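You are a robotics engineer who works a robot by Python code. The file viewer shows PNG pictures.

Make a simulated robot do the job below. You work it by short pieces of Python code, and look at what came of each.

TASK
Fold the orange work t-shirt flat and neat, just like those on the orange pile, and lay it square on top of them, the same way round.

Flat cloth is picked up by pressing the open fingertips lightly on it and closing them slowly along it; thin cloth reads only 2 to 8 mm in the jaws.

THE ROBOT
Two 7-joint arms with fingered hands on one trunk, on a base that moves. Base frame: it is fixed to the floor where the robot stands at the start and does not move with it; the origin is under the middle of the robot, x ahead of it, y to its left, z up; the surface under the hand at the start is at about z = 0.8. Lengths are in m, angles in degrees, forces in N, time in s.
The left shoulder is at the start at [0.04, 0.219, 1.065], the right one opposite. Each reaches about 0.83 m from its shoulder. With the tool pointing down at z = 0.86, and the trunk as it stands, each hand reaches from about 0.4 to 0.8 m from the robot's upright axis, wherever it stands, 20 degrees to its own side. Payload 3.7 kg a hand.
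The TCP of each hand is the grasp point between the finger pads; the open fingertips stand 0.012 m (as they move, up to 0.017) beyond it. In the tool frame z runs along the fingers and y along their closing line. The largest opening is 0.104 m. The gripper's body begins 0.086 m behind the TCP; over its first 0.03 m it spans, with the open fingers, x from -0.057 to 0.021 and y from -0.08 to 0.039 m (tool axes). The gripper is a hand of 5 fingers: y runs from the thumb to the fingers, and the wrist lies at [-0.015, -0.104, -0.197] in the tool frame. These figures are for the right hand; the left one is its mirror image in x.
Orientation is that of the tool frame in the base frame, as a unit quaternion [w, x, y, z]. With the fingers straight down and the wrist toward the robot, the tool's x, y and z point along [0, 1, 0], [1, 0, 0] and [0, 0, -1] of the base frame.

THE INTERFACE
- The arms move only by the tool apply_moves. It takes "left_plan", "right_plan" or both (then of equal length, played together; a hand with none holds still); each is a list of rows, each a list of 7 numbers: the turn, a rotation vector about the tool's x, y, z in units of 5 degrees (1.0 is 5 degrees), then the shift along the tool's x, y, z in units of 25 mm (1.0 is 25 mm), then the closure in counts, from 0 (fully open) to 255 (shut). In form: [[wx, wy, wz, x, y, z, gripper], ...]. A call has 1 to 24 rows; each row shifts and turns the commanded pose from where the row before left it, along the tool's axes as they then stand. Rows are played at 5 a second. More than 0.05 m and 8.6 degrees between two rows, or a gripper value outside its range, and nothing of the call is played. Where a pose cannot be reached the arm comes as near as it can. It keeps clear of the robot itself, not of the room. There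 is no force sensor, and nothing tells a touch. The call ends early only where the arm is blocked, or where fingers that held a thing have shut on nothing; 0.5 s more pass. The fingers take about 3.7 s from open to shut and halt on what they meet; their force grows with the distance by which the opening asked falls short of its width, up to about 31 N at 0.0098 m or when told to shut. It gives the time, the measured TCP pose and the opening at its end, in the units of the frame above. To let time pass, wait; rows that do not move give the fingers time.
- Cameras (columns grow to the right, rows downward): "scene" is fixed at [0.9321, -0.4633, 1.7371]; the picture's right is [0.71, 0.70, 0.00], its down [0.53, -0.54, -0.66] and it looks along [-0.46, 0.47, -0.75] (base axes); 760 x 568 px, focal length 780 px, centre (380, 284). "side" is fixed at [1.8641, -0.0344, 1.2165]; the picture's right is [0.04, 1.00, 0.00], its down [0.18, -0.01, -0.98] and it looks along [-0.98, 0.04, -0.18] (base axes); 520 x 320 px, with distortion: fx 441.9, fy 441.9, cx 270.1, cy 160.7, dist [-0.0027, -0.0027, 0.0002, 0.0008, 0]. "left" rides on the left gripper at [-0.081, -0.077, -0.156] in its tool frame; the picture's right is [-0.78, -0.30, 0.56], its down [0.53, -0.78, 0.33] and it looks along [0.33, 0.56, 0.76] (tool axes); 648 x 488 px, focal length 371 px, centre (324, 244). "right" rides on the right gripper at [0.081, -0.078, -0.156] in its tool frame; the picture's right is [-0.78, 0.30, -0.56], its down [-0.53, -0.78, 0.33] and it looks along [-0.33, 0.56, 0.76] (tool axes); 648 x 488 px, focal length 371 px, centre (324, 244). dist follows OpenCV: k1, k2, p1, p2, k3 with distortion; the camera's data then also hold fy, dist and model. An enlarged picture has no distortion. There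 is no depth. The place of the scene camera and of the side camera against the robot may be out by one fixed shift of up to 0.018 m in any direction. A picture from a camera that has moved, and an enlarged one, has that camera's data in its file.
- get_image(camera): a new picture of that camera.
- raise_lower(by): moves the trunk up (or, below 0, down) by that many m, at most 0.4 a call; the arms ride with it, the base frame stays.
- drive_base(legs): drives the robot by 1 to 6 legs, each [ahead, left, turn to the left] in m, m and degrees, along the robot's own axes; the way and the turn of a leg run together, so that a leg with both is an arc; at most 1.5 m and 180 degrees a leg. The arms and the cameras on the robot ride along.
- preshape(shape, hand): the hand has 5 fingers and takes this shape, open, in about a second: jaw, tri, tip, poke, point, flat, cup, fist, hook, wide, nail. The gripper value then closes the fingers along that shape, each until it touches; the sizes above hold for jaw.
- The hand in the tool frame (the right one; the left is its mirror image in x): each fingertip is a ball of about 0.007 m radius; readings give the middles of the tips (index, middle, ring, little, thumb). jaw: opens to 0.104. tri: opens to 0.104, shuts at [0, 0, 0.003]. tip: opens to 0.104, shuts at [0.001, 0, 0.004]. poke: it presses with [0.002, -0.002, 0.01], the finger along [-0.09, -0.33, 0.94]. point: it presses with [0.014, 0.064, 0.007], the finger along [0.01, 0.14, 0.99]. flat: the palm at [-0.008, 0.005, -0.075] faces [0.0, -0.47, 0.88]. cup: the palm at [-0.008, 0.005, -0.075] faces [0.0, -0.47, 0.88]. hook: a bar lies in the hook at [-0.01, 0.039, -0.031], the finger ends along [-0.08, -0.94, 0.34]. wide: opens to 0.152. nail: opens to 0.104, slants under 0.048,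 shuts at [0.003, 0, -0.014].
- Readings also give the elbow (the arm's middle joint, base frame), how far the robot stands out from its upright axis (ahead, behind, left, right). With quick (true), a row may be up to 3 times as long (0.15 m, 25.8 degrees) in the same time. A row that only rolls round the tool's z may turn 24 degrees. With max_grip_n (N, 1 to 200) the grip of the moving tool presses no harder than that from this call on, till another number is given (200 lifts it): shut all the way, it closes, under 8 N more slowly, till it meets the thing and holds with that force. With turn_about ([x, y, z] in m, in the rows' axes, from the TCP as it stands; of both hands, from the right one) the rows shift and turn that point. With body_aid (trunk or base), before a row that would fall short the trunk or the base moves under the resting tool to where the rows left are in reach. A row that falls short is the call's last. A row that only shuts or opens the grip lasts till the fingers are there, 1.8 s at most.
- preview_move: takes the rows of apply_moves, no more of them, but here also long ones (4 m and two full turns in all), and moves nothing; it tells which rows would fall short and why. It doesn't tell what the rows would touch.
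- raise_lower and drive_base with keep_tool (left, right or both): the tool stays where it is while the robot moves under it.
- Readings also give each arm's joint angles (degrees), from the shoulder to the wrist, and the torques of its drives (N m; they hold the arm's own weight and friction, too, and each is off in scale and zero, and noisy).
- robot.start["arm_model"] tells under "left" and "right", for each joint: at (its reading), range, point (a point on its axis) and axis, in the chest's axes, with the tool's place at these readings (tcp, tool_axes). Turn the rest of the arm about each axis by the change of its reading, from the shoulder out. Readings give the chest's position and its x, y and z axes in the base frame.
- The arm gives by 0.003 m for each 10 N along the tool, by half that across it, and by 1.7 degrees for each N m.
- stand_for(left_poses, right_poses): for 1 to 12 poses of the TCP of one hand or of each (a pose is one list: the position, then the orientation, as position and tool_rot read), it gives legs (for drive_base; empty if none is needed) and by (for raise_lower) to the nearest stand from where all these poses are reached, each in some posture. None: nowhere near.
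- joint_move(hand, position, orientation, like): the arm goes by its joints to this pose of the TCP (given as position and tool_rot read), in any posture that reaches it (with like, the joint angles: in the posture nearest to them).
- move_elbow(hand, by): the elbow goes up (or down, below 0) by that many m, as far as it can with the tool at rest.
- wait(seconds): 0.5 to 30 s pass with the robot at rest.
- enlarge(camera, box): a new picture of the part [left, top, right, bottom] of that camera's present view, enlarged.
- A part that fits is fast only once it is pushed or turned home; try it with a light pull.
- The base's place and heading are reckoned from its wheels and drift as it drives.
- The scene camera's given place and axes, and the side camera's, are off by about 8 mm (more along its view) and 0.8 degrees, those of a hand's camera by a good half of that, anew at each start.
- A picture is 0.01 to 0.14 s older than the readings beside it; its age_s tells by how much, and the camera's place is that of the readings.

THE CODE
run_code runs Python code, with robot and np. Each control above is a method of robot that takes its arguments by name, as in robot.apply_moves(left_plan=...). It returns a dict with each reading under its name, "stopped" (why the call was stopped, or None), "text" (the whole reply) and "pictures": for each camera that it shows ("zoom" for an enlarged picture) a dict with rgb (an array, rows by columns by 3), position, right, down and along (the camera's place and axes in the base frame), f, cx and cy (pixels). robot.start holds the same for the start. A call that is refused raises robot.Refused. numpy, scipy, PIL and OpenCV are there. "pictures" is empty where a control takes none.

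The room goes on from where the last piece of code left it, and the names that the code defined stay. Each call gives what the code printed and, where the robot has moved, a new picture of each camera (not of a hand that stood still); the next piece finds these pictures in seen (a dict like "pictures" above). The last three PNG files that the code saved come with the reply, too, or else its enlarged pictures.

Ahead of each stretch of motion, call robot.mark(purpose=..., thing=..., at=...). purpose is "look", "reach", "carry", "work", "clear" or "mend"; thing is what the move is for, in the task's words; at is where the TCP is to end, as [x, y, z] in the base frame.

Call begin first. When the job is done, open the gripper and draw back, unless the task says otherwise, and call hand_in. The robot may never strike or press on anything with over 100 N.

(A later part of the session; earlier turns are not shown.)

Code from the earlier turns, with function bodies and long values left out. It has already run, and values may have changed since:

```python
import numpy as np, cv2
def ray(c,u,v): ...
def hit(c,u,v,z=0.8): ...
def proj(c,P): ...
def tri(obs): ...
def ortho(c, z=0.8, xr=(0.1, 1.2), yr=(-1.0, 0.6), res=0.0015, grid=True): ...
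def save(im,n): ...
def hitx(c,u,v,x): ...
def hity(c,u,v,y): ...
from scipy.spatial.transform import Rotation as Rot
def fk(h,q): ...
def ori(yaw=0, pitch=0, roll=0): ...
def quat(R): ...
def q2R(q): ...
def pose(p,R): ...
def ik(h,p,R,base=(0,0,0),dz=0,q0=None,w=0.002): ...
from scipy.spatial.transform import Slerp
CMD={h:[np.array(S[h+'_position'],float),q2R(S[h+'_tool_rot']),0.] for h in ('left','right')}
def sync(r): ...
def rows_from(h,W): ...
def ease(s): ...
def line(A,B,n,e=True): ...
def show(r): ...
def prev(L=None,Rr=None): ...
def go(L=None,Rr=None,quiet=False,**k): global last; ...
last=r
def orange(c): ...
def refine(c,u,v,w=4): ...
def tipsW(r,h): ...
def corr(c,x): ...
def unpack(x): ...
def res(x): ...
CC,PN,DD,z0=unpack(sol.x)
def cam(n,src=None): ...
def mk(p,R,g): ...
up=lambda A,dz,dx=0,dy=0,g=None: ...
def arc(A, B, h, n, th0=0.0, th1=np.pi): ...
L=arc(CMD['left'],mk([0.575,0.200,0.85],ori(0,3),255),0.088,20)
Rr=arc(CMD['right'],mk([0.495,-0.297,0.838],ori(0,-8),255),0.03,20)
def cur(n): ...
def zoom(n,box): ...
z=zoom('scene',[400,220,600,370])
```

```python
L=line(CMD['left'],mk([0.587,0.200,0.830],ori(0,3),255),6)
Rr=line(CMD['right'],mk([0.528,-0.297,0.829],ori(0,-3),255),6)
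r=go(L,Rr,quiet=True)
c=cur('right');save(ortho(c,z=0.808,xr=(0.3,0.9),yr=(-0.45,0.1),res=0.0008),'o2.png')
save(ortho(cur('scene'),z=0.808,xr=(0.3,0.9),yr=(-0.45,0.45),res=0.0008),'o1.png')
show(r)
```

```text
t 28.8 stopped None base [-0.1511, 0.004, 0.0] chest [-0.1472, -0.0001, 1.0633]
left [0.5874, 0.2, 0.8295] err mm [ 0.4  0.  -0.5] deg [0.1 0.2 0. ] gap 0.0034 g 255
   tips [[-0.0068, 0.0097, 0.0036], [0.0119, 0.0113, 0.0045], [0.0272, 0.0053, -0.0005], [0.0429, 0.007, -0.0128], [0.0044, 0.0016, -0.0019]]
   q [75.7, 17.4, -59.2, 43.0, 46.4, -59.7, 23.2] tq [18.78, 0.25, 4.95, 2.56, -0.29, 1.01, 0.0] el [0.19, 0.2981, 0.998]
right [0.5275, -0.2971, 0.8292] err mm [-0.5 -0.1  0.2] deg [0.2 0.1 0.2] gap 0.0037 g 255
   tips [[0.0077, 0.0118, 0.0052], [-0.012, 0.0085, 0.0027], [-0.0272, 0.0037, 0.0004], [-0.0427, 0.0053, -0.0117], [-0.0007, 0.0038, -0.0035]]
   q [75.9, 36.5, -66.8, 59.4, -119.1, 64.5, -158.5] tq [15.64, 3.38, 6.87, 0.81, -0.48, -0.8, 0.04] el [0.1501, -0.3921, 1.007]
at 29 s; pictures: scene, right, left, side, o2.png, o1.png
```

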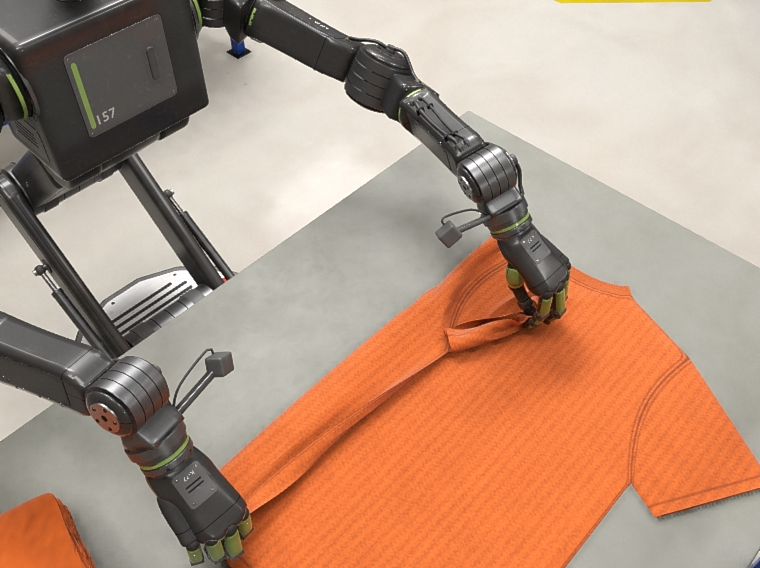

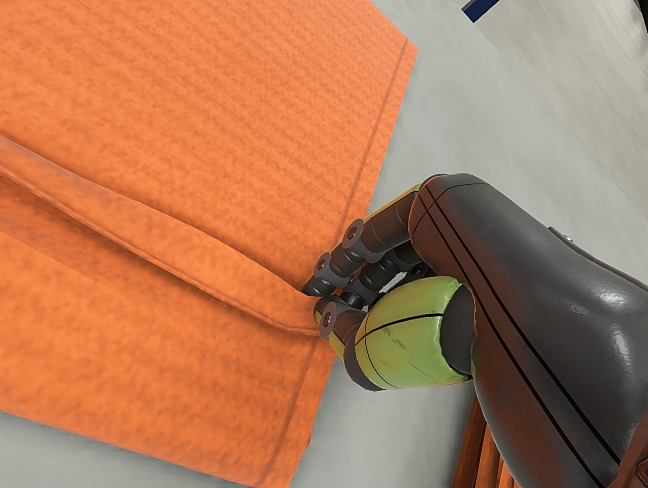

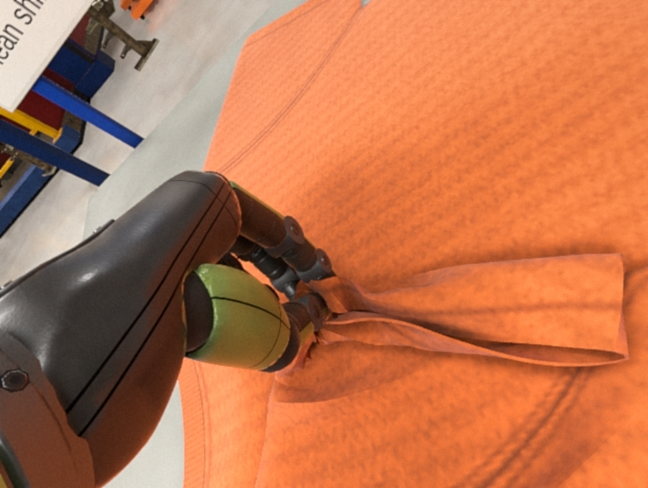

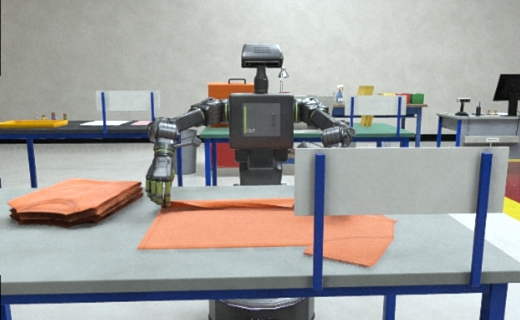

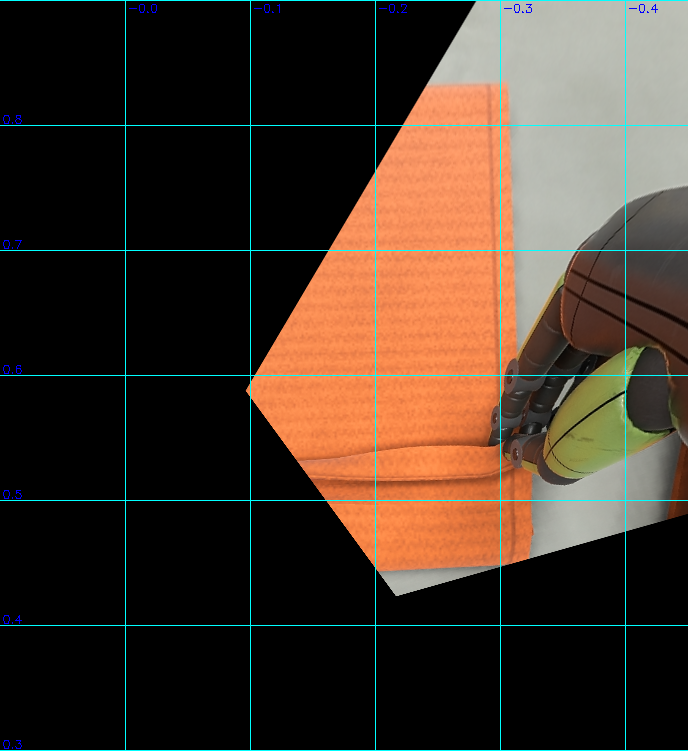

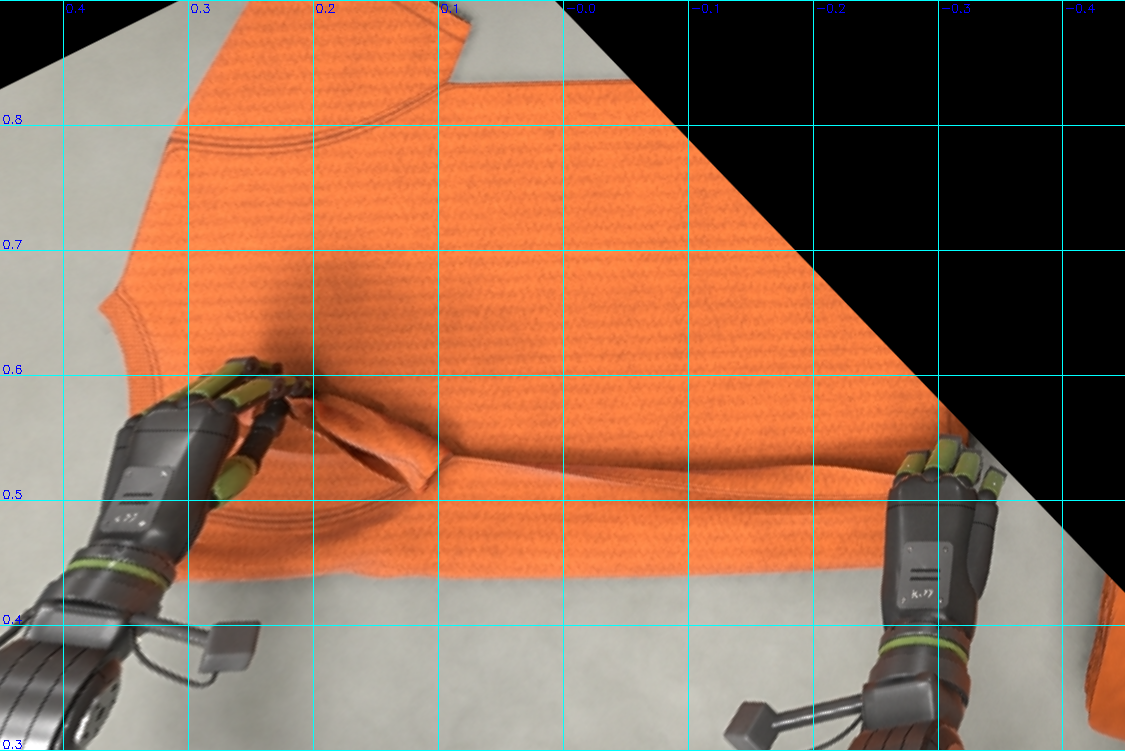

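```python
robot.mark(purpose='clear',thing='orange work t-shirt, near side',at=[0.635,0.2,0.90])
a=mk([0.606,0.2,0.832],ori(0,7),165);b=mk([0.64,0.2,0.90],ori(0,18),120)
L=line(CMD['left'],a,7,False)+line(a,b,6)
a=mk([0.547,-0.297,0.831],ori(0,0),165);b=mk([0.585,-0.297,0.90],ori(0,6),120)
Rr=line(CMD['right'],a,7,False)+line(a,b,6)
r=go(L,Rr)
save(ortho(cur('scene'),z=0.808,xr=(0.3,0.9),yr=(-0.45,0.45),res=0.0008),'o1.png')
```

```text
t 31.9 stopped None base [-0.1511, 0.004, 0.0] chest [-0.1467, 0.0, 1.0643]
left [0.6406, 0.2002, 0.8997] err mm [ 0.6  0.2 -0.3] deg [ 0.2  0.1 -0.1] gap 0.0534 g 120
   tips [[-0.0061, 0.0332, 0.0035], [0.0109, 0.0336, 0.0035], [0.028, 0.0358, -0.0002], [0.043, 0.0366, -0.0122], [0.0, -0.0351, 0.0029]]
   q [80.2, 16.3, -60.9, 39.6, 42.3, -47.1, 25.6] tq [18.06, 1.45, 4.35, 3.07, -0.47, 0.96, 0.06] el [0.1961, 0.2921, 1.0221]
right [0.5849, -0.2971, 0.9001] err mm [-0.1 -0.1  0.1] deg [-0.  -0.   0.2] gap 0.0541 g 120
   tips [[0.0061, 0.034, 0.0038], [-0.0115, 0.0352, 0.0037], [-0.027, 0.0352, -0.0007], [-0.0423, 0.0372, -0.0119], [0.0004, -0.035, 0.0033]]
   q [83.1, 30.2, -65.6, 47.1, -119.8, 59.0, -164.2] tq [17.04, 1.47, 5.63, 1.16, -0.32, -1.18, 0.04] el [0.172, -0.363, 1.0391]
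at 32 s; pictures: scene, right, left, side, o1.png
```

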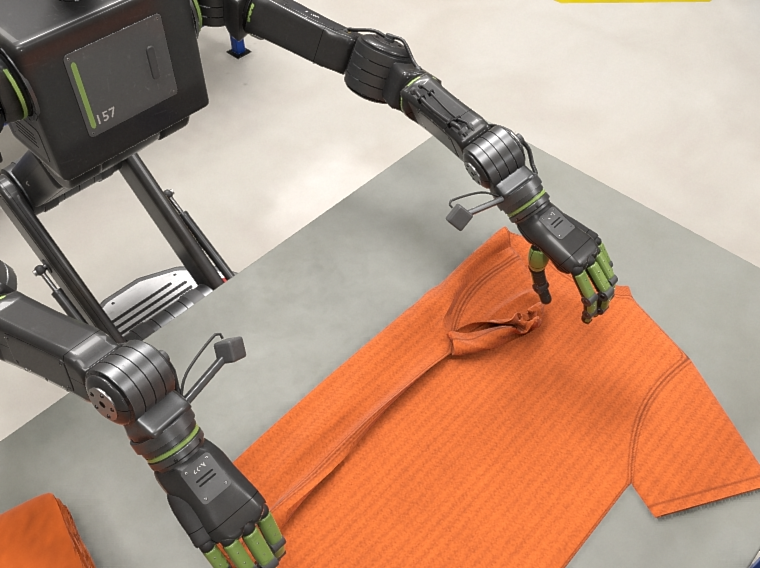

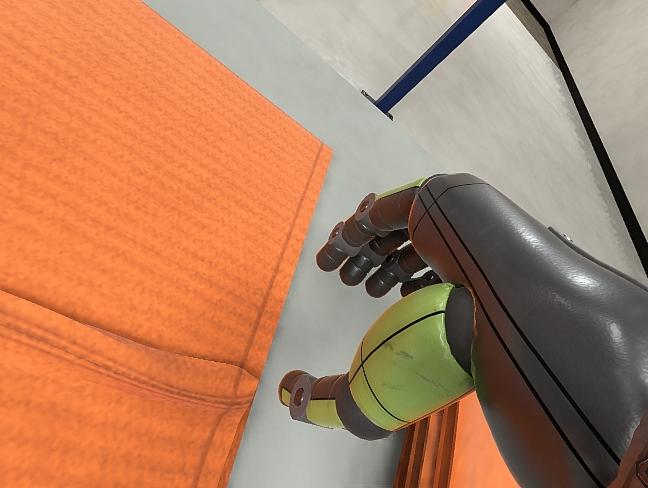

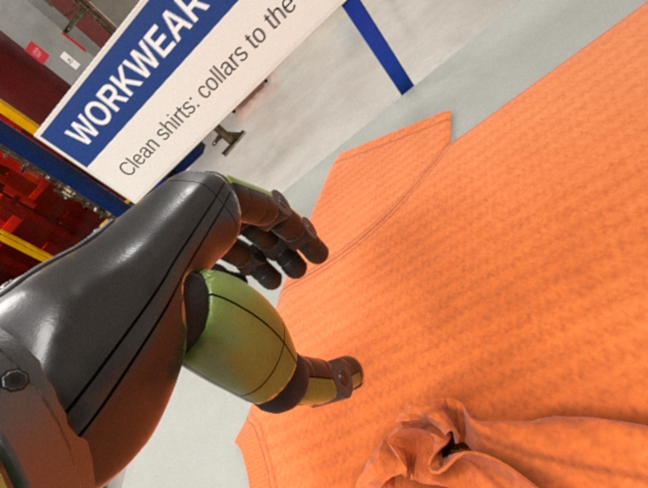

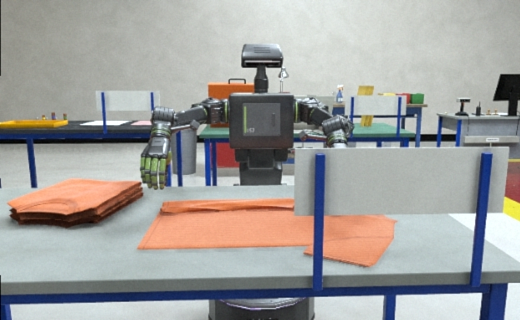

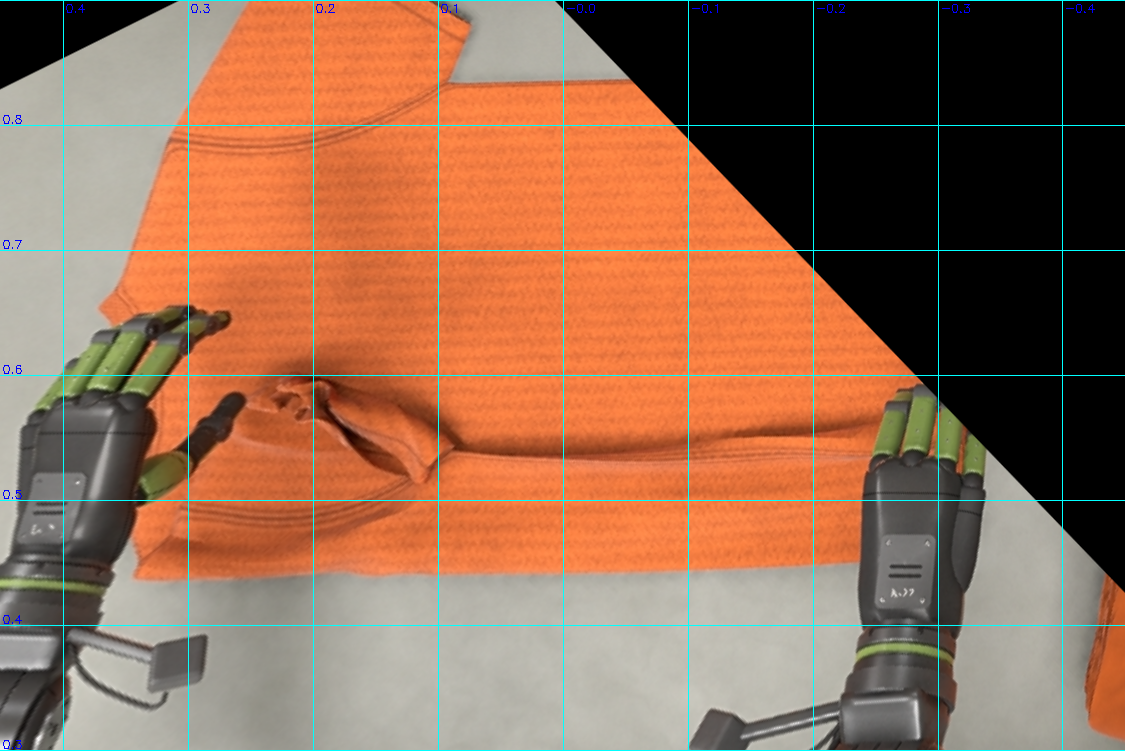

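```python
za=zoom('scene',[430,270,570,375]);zb=zoom('side',[150,185,300,235]);zc=zoom('left',[340,340,648,488])
```

```text
at 32 s; pictures: 069_zoom.png, 070_zoom.png, 071_zoom.png
```

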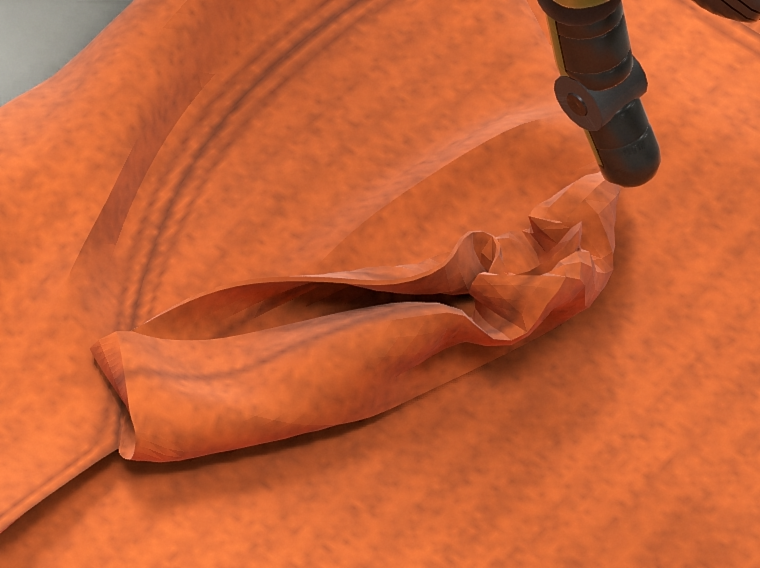

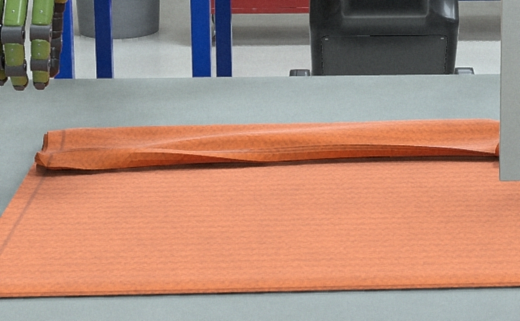

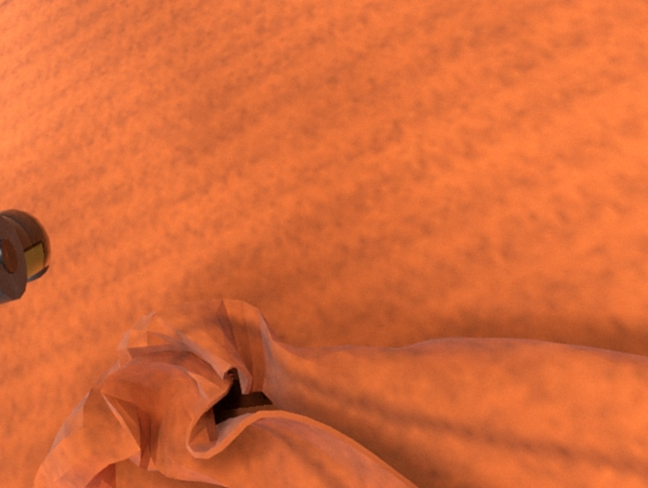

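```python
za=zoom('scene',[0,90,270,292]);im=(255*(za['rgb']/255.)**0.55).astype(np.uint8)
bx=last['robot x, y, heading'][0]
for y,col in ((-0.085,(0,255,255)),):
    for x in np.arange(-0.3,0.11,0.1):
        a,b=proj(za,[[bx+x,y,0.6],[bx+x,y,0.92]]).astype(int);cv2.line(im,tuple(a),tuple(b),col,1);cv2.putText(im,'%.1f'%x,tuple(a),0,0.5,(255,0,0),1)
    for z in np.arange(0.6,0.91,0.1):
        a,b=proj(za,[[bx-0.3,y,z],[bx+0.1,y,z]]).astype(int);cv2.line(im,tuple(a),tuple(b),col,1);cv2.putText(im,'%.1f'%z,tuple(b),0,0.5,(255,0,0),1)
save(cv2.resize(im,None,fx=1.5,fy=1.5),'z0.png')
zb=zoom('side',[215,130,305,190]);im=(255*(zb['rgb']/255.)**0.55).astype(np.uint8)
for z in np.arange(0.74,0.95,0.04):
    a,b=proj(zb,[[bx,-0.15,z],[bx,0.15,z]]).astype(int);cv2.line(im,tuple(a),tuple(b),(0,255,255),1);cv2.putText(im,'%.2f'%z,tuple(a),0,0.4,(255,0,0),1)
for y in (-0.1,0,0.1):
    a,b=proj(zb,[[bx,y,0.74],[bx,y,0.94]]).astype(int);cv2.line(im,tuple(a),tuple(b),(0,255,255),1)
save(cv2.resize(im,None,fx=1.8,fy=1.8),'z1.png')
```

```text
at 32 s; pictures: z0.png, z1.png
```

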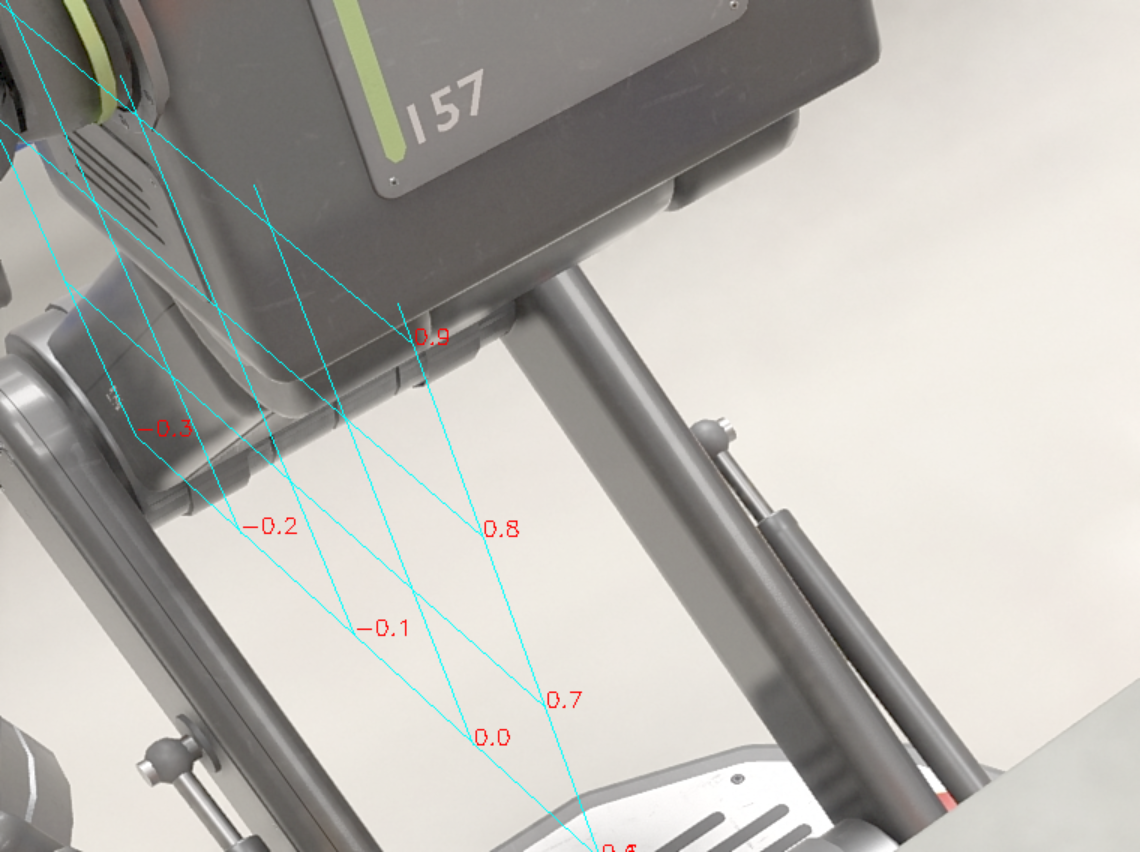

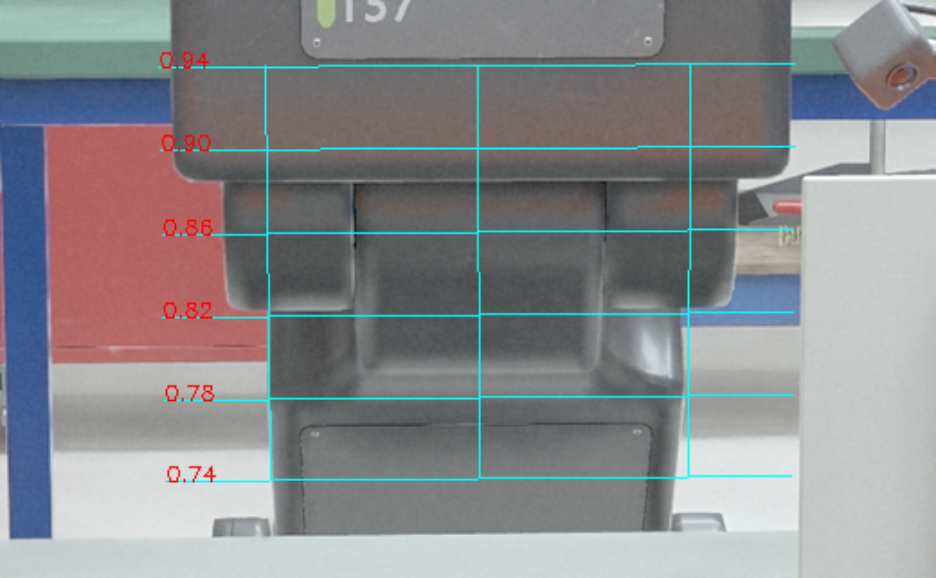

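```python
za=zoom('scene',[430,270,570,375]);zc=zoom('left',[340,340,648,488])
for nm,u,v in [('low corner',95,347),('roll low',125,458),('free edge inner mid',280,280),('free edge outer mid',400,303),('curl',480,235),('lump top',590,255),('lump far',610,175),('roll base',400,410),('roll base2',560,335),('seam',190,180),('ridge',430,170)]:
    print(nm,[hit(za,u,v,z).round(3).tolist() for z in (0.81,0.83)])
print(tri([(za,480,240),(zc,205,445)]),tri([(za,487,272),(zc,235,372)]))
save(ortho(za,z=0.825,xr=(0.45,0.7),yr=(0.03,0.3),res=0.0004),'o1.png');save(ortho(cur('left'),z=0.825,xr=(0.45,0.7),yr=(0.03,0.3),res=0.0004),'o2.png')
```

```text
low corner [[0.516, 0.109, 0.81], [0.525, 0.097, 0.83]]
roll low [[0.546, 0.087, 0.81], [0.554, 0.075, 0.83]]
free edge inner mid [[0.538, 0.161, 0.81], [0.546, 0.147, 0.83]]
free edge outer mid [[0.566, 0.177, 0.81], [0.574, 0.163, 0.83]]
curl [[0.567, 0.211, 0.81], [0.575, 0.196, 0.83]]
lump top [[0.593, 0.226, 0.81], [0.6, 0.211, 0.83]]
lump far [[0.58, 0.253, 0.81], [0.588, 0.238, 0.83]]
roll base [[0.588, 0.149, 0.81], [0.596, 0.136, 0.83]]
roll base2 [[0.604, 0.198, 0.81], [0.611, 0.184, 0.83]]
seam [[0.497, 0.171, 0.81], [0.507, 0.157, 0.83]]
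ridge [[0.543, 0.22, 0.81], [0.552, 0.205, 0.83]]
(array([0.57685939, 0.19338828, 0.83194224]), [array([-0.7,  0.5]), array([-1.2, -0.3])]) (array([0.58697908, 0.17989278, 0.83836832]), [array([-5.1,  3. ]), array([-7.3, -1.7])])
at 32 s; pictures: o1.png, o2.png
```

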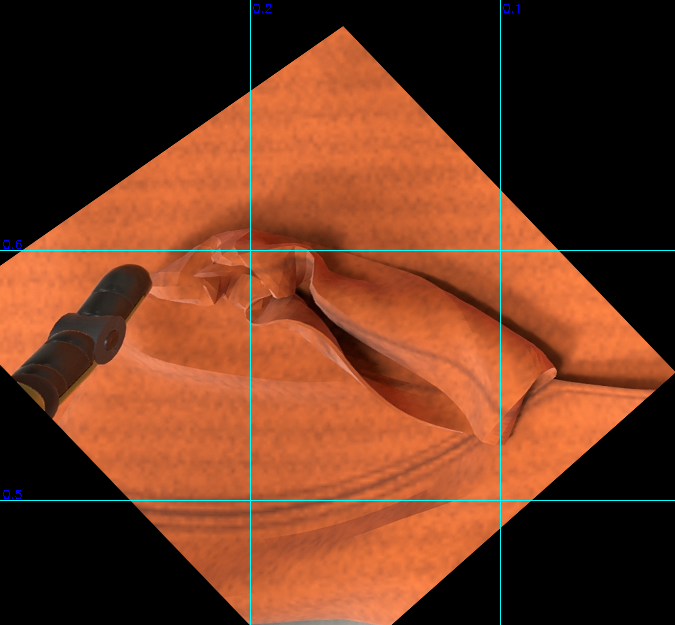

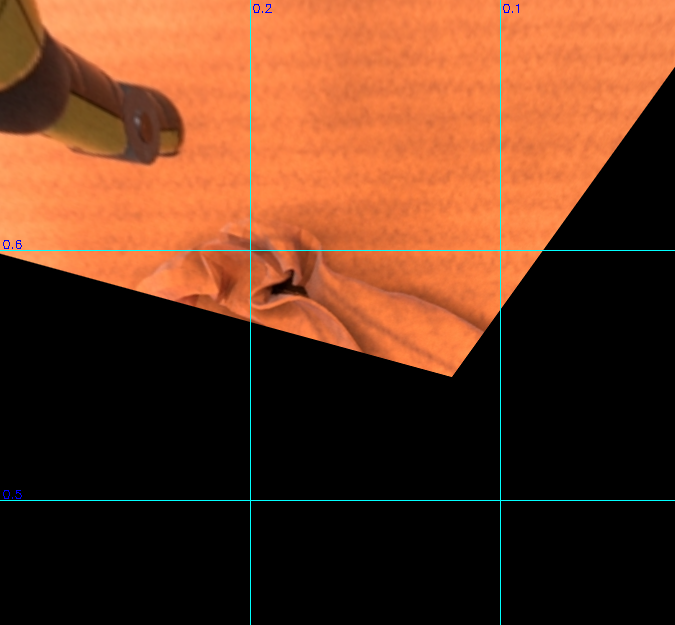

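```python
def half(g): return 0.0595-(0.0595-0.0075)*g/255   # tip centre offset from the TCP
def pin_thumb(T,yaw,g,dh):
    d=2*half(g);R=ori(yaw,np.degrees(np.arcsin(dh/d)))
    return (np.array(T)-R@np.array([0,-half(g),0.003]),R,g)
robot.mark(purpose='mend',thing='orange work t-shirt, smooth the near sleeve',at=[0.535,0.195,0.818])
T=np.array([0.520,0.199,0.8115])
A=pin_thumb(T,-15,222,0.005)
L=line(CMD['left'],up(A,0.045),8)+line(up(A,0.045),up(A,0.006),3)+line(up(A,0.006),A,2)
Rr=line(CMD['right'],mk([0.47,-0.285,0.885],ori(0,0),160),13)
r=go(L,Rr)
za=zoom('left',[200,180,520,420]);zb=zoom('scene',[430,250,590,370])
```

```text
t 35.0 stopped None base [-0.1511, 0.004, 0.0] chest [-0.1486, -0.0001, 1.0647]
left [0.5331, 0.1948, 0.8195] err mm [ 0.1 -0.7  2.5] deg [-0.1 -0.1  0.2] gap 0.0133 g 222
   tips [[-0.0057, 0.0136, 0.0041], [0.0101, 0.0132, 0.0037], [0.0272, 0.0142, -0.0004], [0.043, 0.016, -0.0117], [-0.0005, -0.0132, 0.0036]]
   q [66.4, 33.8, -60.9, 71.8, 51.3, -52.5, 20.9] tq [13.7, 1.4, 4.98, 1.15, -0.2, 0.28, 0.02] el [0.144, 0.3819, 0.9649]
right [0.4694, -0.2852, 0.885] err mm [-0.6 -0.2  0. ] deg [ 0.2 -0.1 -0.2] gap 0.0388 g 160
   tips [[0.0055, 0.0269, 0.004], [-0.0116, 0.0272, 0.0034], [-0.0273, 0.0266, 0.0003], [-0.0417, 0.0288, -0.0121], [0.0003, -0.0268, 0.0024]]
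   q [77.4, 47.8, -66.9, 84.1, -120.6, 71.4, -145.2] tq [14.58, 1.78, 8.43, 0.28, -0.44, -0.7, 0.04] el [0.112, -0.4411, 1.023]
at 35 s; pictures: scene, right, left, side, 078_zoom.png, 079_zoom.png
```

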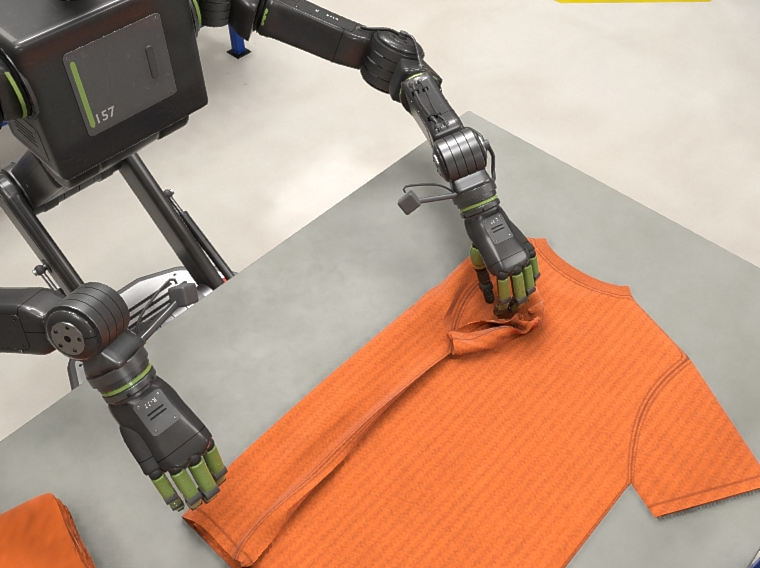

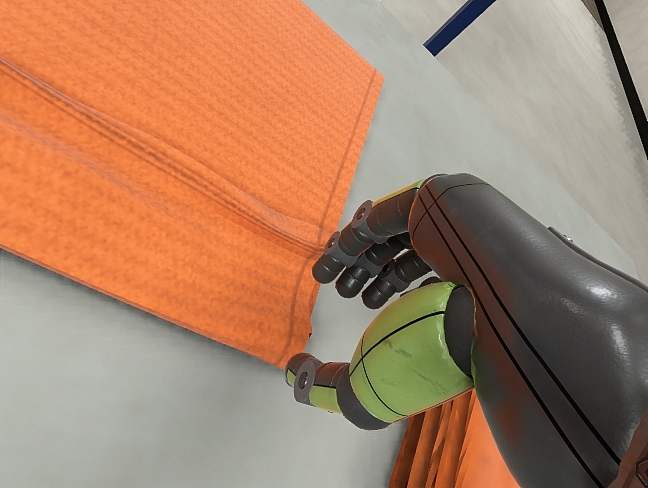

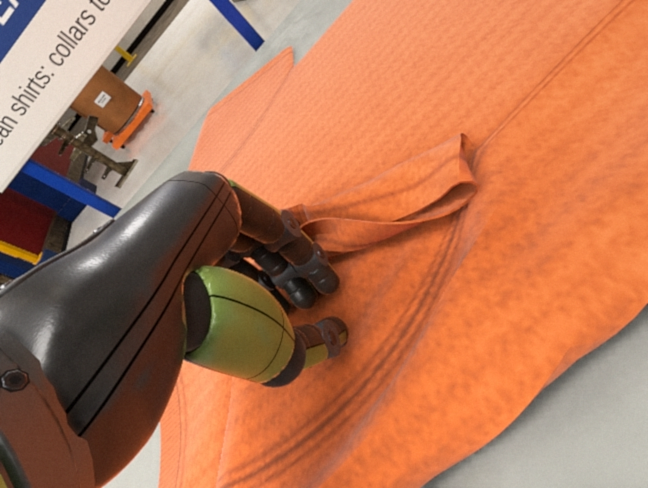

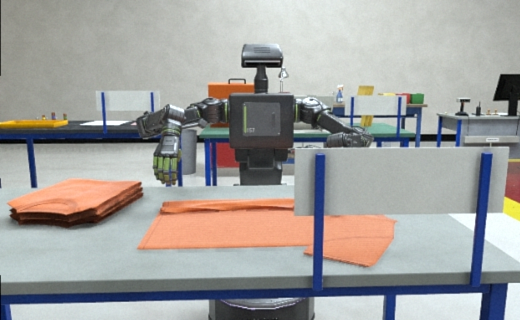

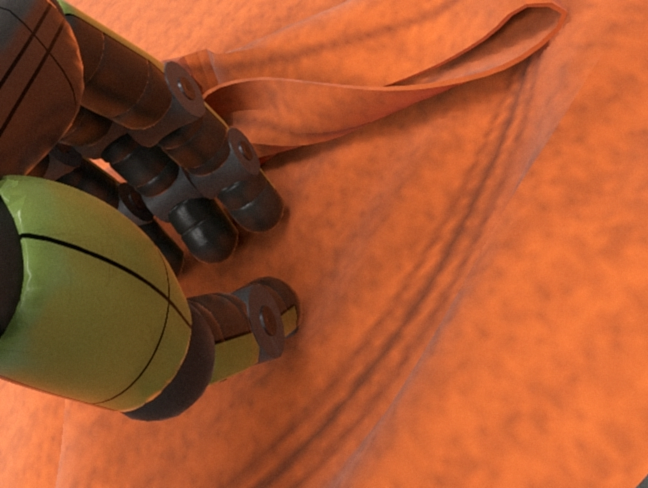

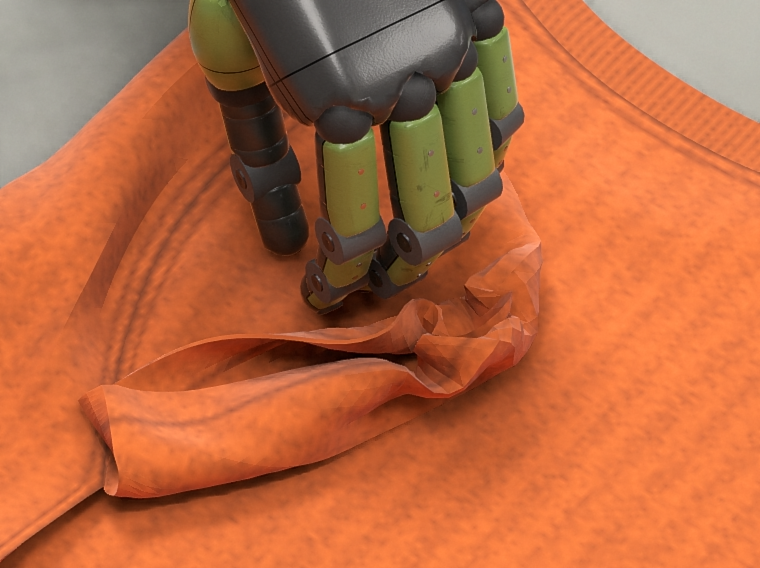

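```python
T2=T+[0,0,0.0005]
L=[pin_thumb(T2,-15,g,0.005) for g in np.linspace(222,0,21)[1:]]
r=go(L+L[-1:])
za=zoom('left',[200,120,600,460]);zb=zoom('scene',[430,250,630,400])
```

```text
t 39.7 stopped None base [-0.1511, 0.0041, 0.0] chest [-0.148, -0.0, 1.0645]
left [0.5774, 0.1836, 0.8175] err mm [ 0.1 -0.   0. ] deg [-0.1  0.   0. ] gap 0.0932 g 0
   tips [[-0.006, 0.055, 0.0036], [0.0113, 0.059, 0.0026], [0.0287, 0.0606, 0.0002], [0.0417, 0.0544, -0.018], [-0.0014, -0.0571, 0.0008]]
   q [75.0, 18.7, -60.7, 42.3, 59.7, -55.7, 4.4] tq [17.81, 0.81, 4.51, 2.43, -0.14, 0.78, 0.04] el [0.187, 0.305, 0.995]
right [0.4696, -0.2854, 0.8848] err mm [-0.4 -0.4 -0.2] deg [ 0.2 -0.1 -0.2] gap 0.0388 g 160
   tips [[0.0055, 0.0269, 0.004], [-0.0116, 0.0272, 0.0034], [-0.0273, 0.0266, 0.0003], [-0.0417, 0.0288, -0.0121], [0.0003, -0.0268, 0.0024]]
   q [77.4, 47.9, -66.9, 84.2, -120.6, 71.4, -145.2] tq [14.01, 2.22, 8.59, 0.16, -0.51, -0.79, 0.01] el [0.1121, -0.4421, 1.0241]
at 40 s; pictures: scene, left, side, 082_zoom.png, 083_zoom.png
```

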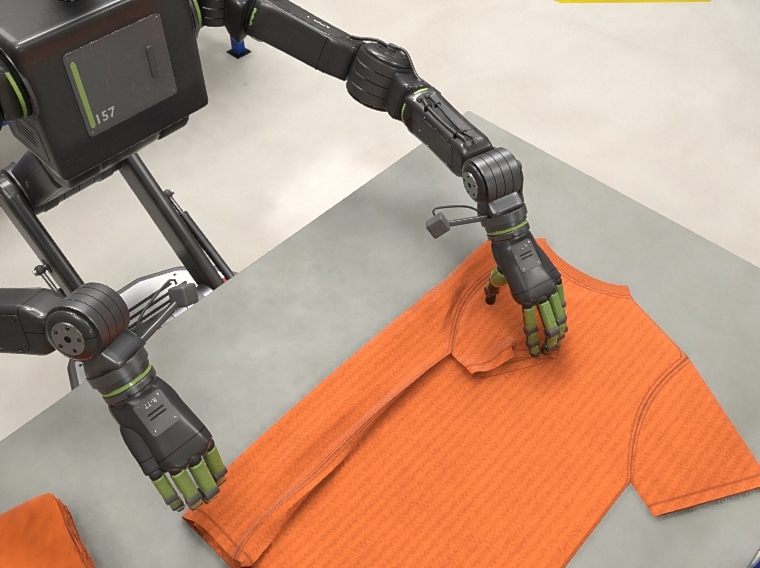

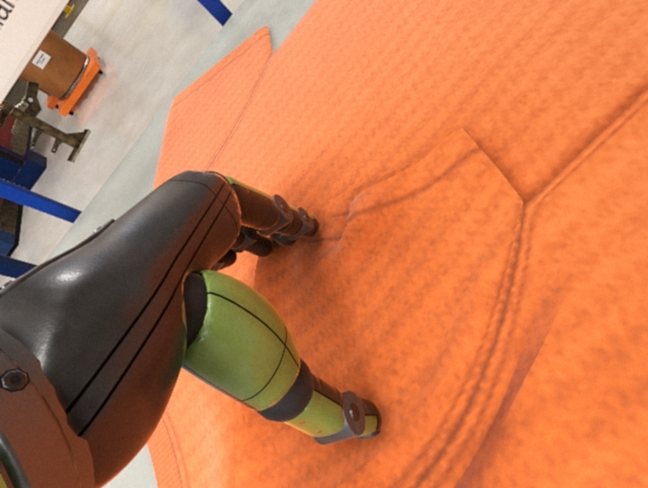

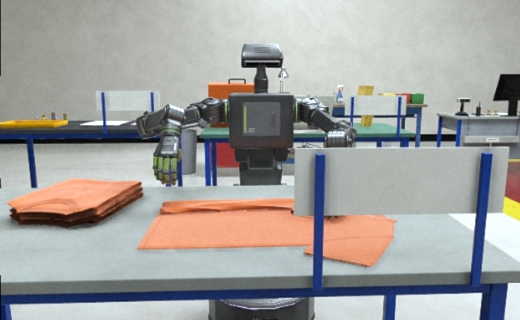

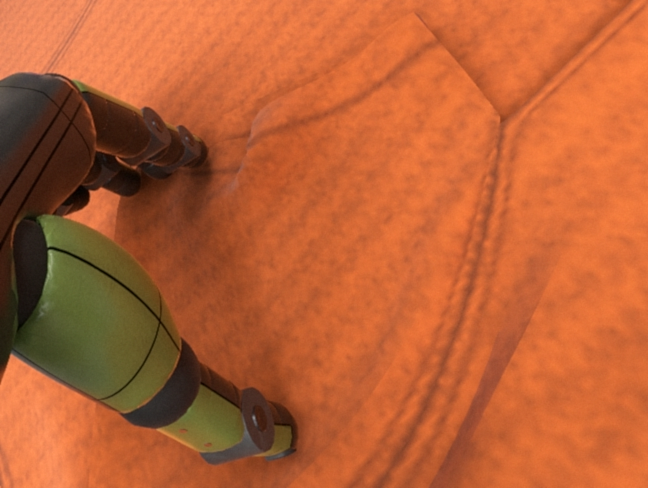

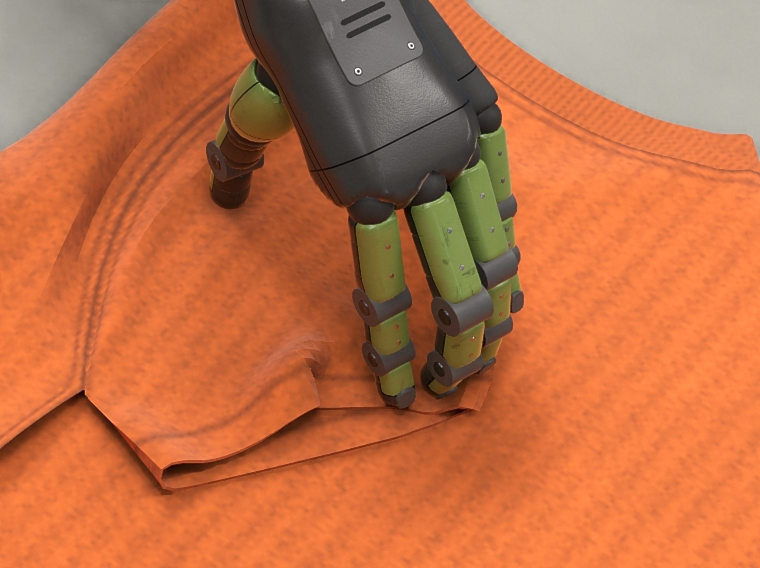

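```python
robot.mark(purpose='reach',thing='orange work t-shirt, far sleeve and hem corner',at=[0.89,0.17,0.92])
A=up(CMD['left'],0.022)
L=line(CMD['left'],A,2)+line(A,mk([0.555,0.175,0.875],ori(-28,6),110),8)
r=go(L,quiet=True)
P4={'scene':cur('scene')}
save(ortho(P4['scene'],z=0.808,xr=(0.3,1.0),yr=(-0.45,0.45),res=0.0008),'o1.png')
r=robot.raise_lower(by=0.05);sync(r);show(r)
r=robot.drive_base(legs=[[0.325,0,0]]);sync(r);show(r);last=r
```

```text
t 43.9 stopped None base [-0.1511, 0.004, 0.0] chest [-0.147, -0.0002, 1.1127]
left [0.5562, 0.1743, 0.9241] err mm [0. 0. 0.] deg [0. 0. 0.] gap 0.0585 g 110
   tips [[-0.0061, 0.0359, 0.0043], [0.0111, 0.0373, 0.0038], [0.0284, 0.0369, 0.0003], [0.0423, 0.0389, -0.0115], [-0.0003, -0.0375, 0.0031]]
   q [76.5, 25.1, -57.9, 53.8, 68.8, -60.3, -6.6] tq [17.88, 1.13, 6.19, 2.81, 0.01, 0.8, 0.14] el [0.1779, 0.3391, 1.055]
right [0.4698, -0.2857, 0.9345] err mm [0. 0. 0.] deg [0. 0. 0.] gap 0.0388 g 160
   tips [[0.0055, 0.0269, 0.004], [-0.0116, 0.0272, 0.0034], [-0.0273, 0.0266, 0.0003], [-0.0417, 0.0288, -0.0121], [0.0003, -0.0268, 0.0024]]
   q [77.6, 48.0, -66.8, 84.3, -120.4, 71.6, -145.2] tq [14.16, 2.91, 8.69, 0.43, -0.36, -0.64, -0.02] el [0.112, -0.4421, 1.072]
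t 46.2 stopped None base [0.1719, 0.0013, 0.1] chest [0.1787, 0.0017, 1.1126]
left [0.8797, 0.1754, 0.9245] err mm [0. 0. 0.] deg [0. 0. 0.] gap 0.0585 g 110
   tips [[-0.0061, 0.0359, 0.0043], [0.0111, 0.0373, 0.0038], [0.0284, 0.0369, 0.0003], [0.0423, 0.0389, -0.0115], [-0.0003, -0.0375, 0.0031]]
   q [76.4, 25.7, -57.9, 55.1, 68.5, -60.5, -5.9] tq [16.8, 1.51, 5.73, 1.97, 0.02, 0.85, 0.05] el [0.5001, 0.3428, 1.055]
right [0.7927, -0.2844, 0.9347] err mm [0. 0. 0.] deg [0. 0. 0.] gap 0.0388 g 160
   tips [[0.0055, 0.0269, 0.004], [-0.0116, 0.0272, 0.0034], [-0.0273, 0.0266, 0.0003], [-0.0417, 0.0288, -0.0121], [0.0003, -0.0268, 0.0024]]
   q [77.6, 48.4, -66.7, 85.0, -120.4, 71.8, -144.9] tq [14.07, 3.05, 8.55, 0.35, -0.49, -0.74, 0.0] el [0.4329, -0.442, 1.0729]
at 46 s; pictures: scene, right, left, side, o1.png
```

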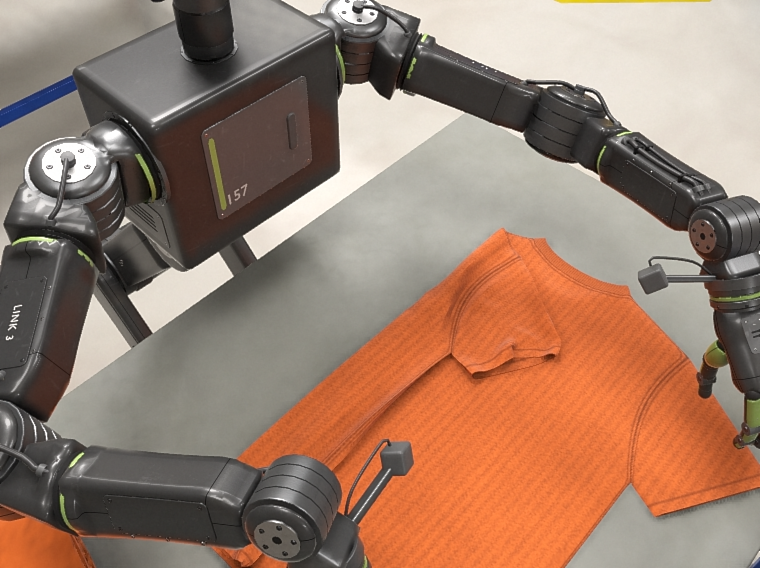

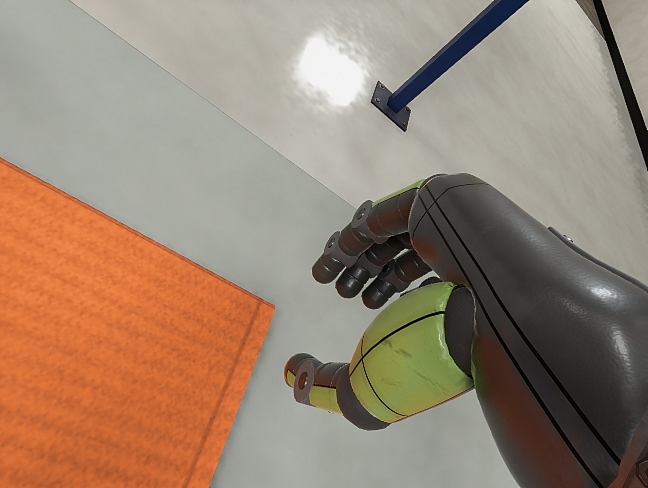

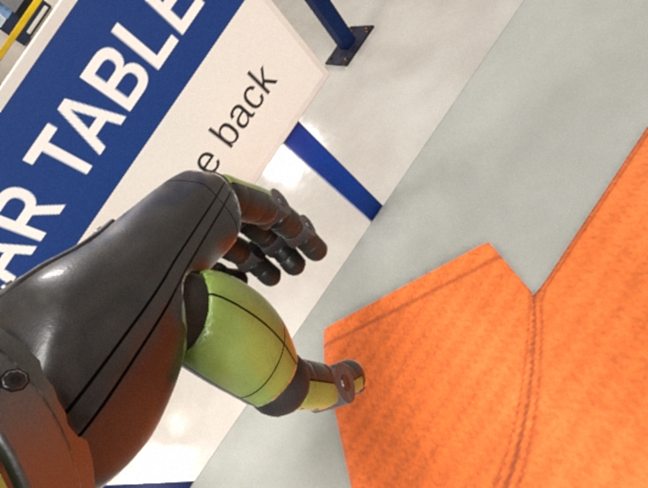

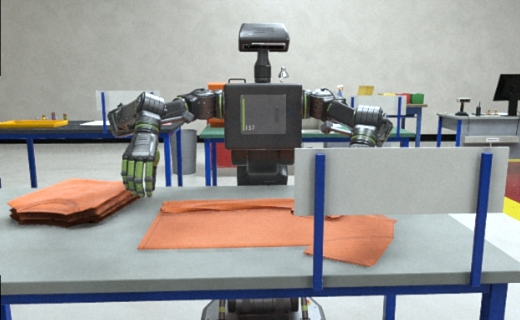

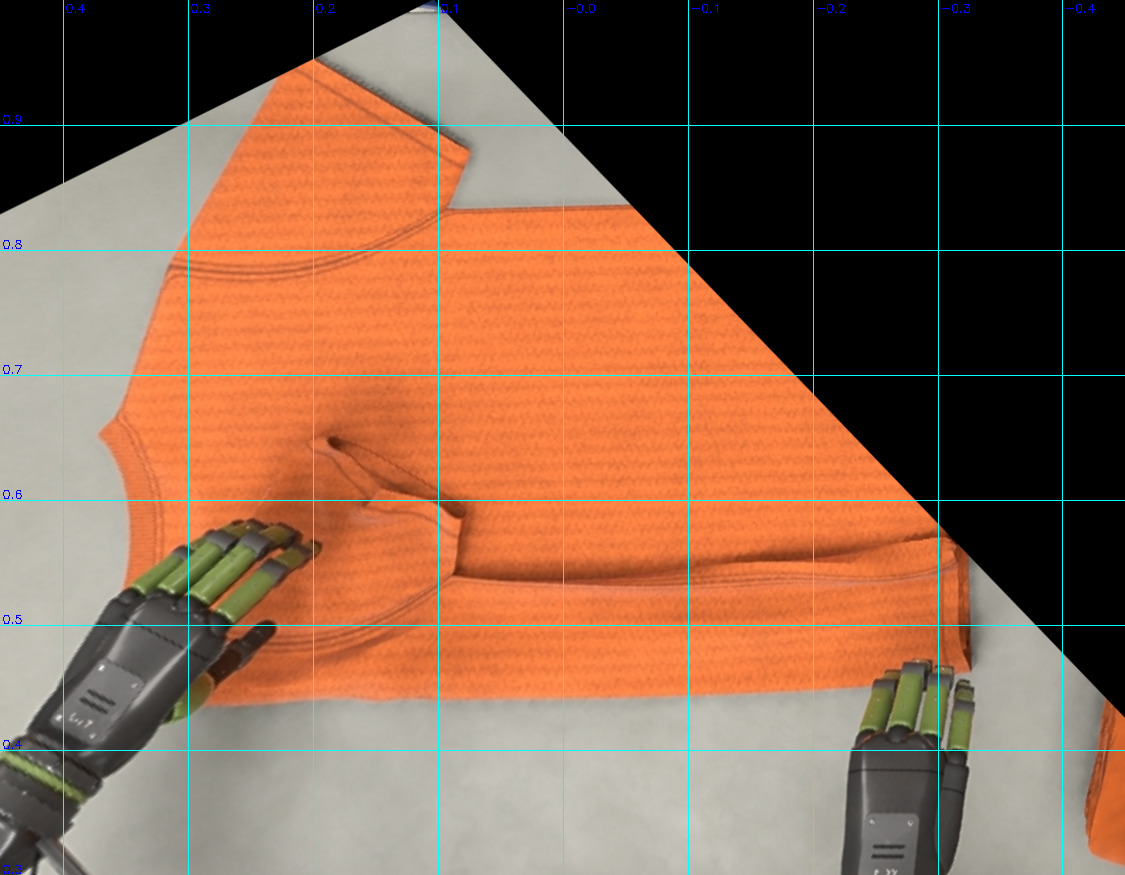

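```python
cl,cr,cs=cur('left'),cur('right'),cur('scene')
for nm,u,v in [('tip',325,328),('low',489,243),('pit',535,293)]:
    uv=refine(cl,u,v);print(nm,hit(cl,*uv,0.803).round(4))
print('hemF',hit(cr,*refine(cr,275,306),0.801).round(4),hit(cr,0,157,0.801).round(4),hit(cr,209,487,0.801).round(4))
for nm,u,v in [('low',654,517),('pit',631,484),('neckF',629,286),('neckN',545,238),('shF',689,359)]:
    print('scene',nm,hit(cs,*refine(cs,u,v),0.803).round(4))
print('sign',tri([(cl,326,72),(cur('side'),295,215)]))
for yaw in (-30,-20,-10):
  for p in (0,4):
    q,ep,er,el=ik('left',[0.903,0.17,0.812],ori(yaw,p),(0.176,0.002,0),0.048,last['left_joint angles']);print(yaw,p,q.round(0),round(ep,1))
```

```text
tip [0.9676 0.2136 0.803 ]
low [0.8859 0.076  0.803 ]
pit [0.8395 0.096  0.803 ]
hemF [ 0.8448 -0.3079  0.801 ] [ 0.8379 -0.0853  0.801 ] [ 0.7064 -0.3138  0.801 ]
scene low [0.8804 0.0754 0.803 ]
scene pit [0.8346 0.0939 0.803 ]
scene neckF [0.6521 0.377  0.803 ]
scene neckN [0.4997 0.3725 0.803 ]
scene shF [0.7922 0.3184 0.803 ]
sign (array([0.99875836, 0.04558616, 0.93326693]), [array([-0.5,  1.1]), array([-0.4, -0.2])])
-30 0 [ 78.   4. -53.   8.  74. -51. -37.] 1.1
-30 4 [ 72.  13. -56.  27.  73. -49. -27.] 0.0
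-20 0 [ 74.  11. -61.  27.  66. -50. -10.] 0.0
-20 4 [ 71.  16. -61.  37.  63. -47.  -5.] 0.0
-10 0 [ 73.  13. -64.  33.  57. -51.   9.] 0.0
-10 4 [ 70.  16. -63.  42.  52. -49.  15.] 0.0
at 46 s; pictures: none, as the robot has not moved
```

```python
robot.mark(purpose='reach',thing='orange work t-shirt, far sleeve and hem corner',at=[0.905,0.175,0.813])
n=np.array([np.cos(np.radians(-29)),np.sin(np.radians(-29)),0])
E=np.array([0.934,0.157,0.8135])
gL=mk(E-n*(0.002+half(142)),ori(-29,1.5),142);gR=mk([0.8145,-0.283,0.8105],ori(0,1),160)
print(gL[0])
L=line(CMD['left'],up(gL,0.012),7)+line(up(gL,0.012),gL,3)
Rr=line(CMD['right'],up(gR,0.012),7)+line(up(gR,0.012),gR,3)
prev(L,Rr)
```

```text
[0.90553713 0.17277723 0.8135    ]
every row is in reach
left fingertips at the last pose, as now bent (base frame): [[0.933, 0.15, 0.811], [0.942, 0.164, 0.811], [0.95, 0.179, 0.815], [0.959, 0.19, 0.827], [0.872, 0.19, 0.81]]
right fingertips at the last pose, as now bent (base frame): [[0.84, -0.277, 0.807], [0.841, -0.294, 0.807], [0.841, -0.31, 0.811], [0.843, -0.325, 0.823], [0.787, -0.283, 0.807]]
at 46 s; pictures: scene, side
```

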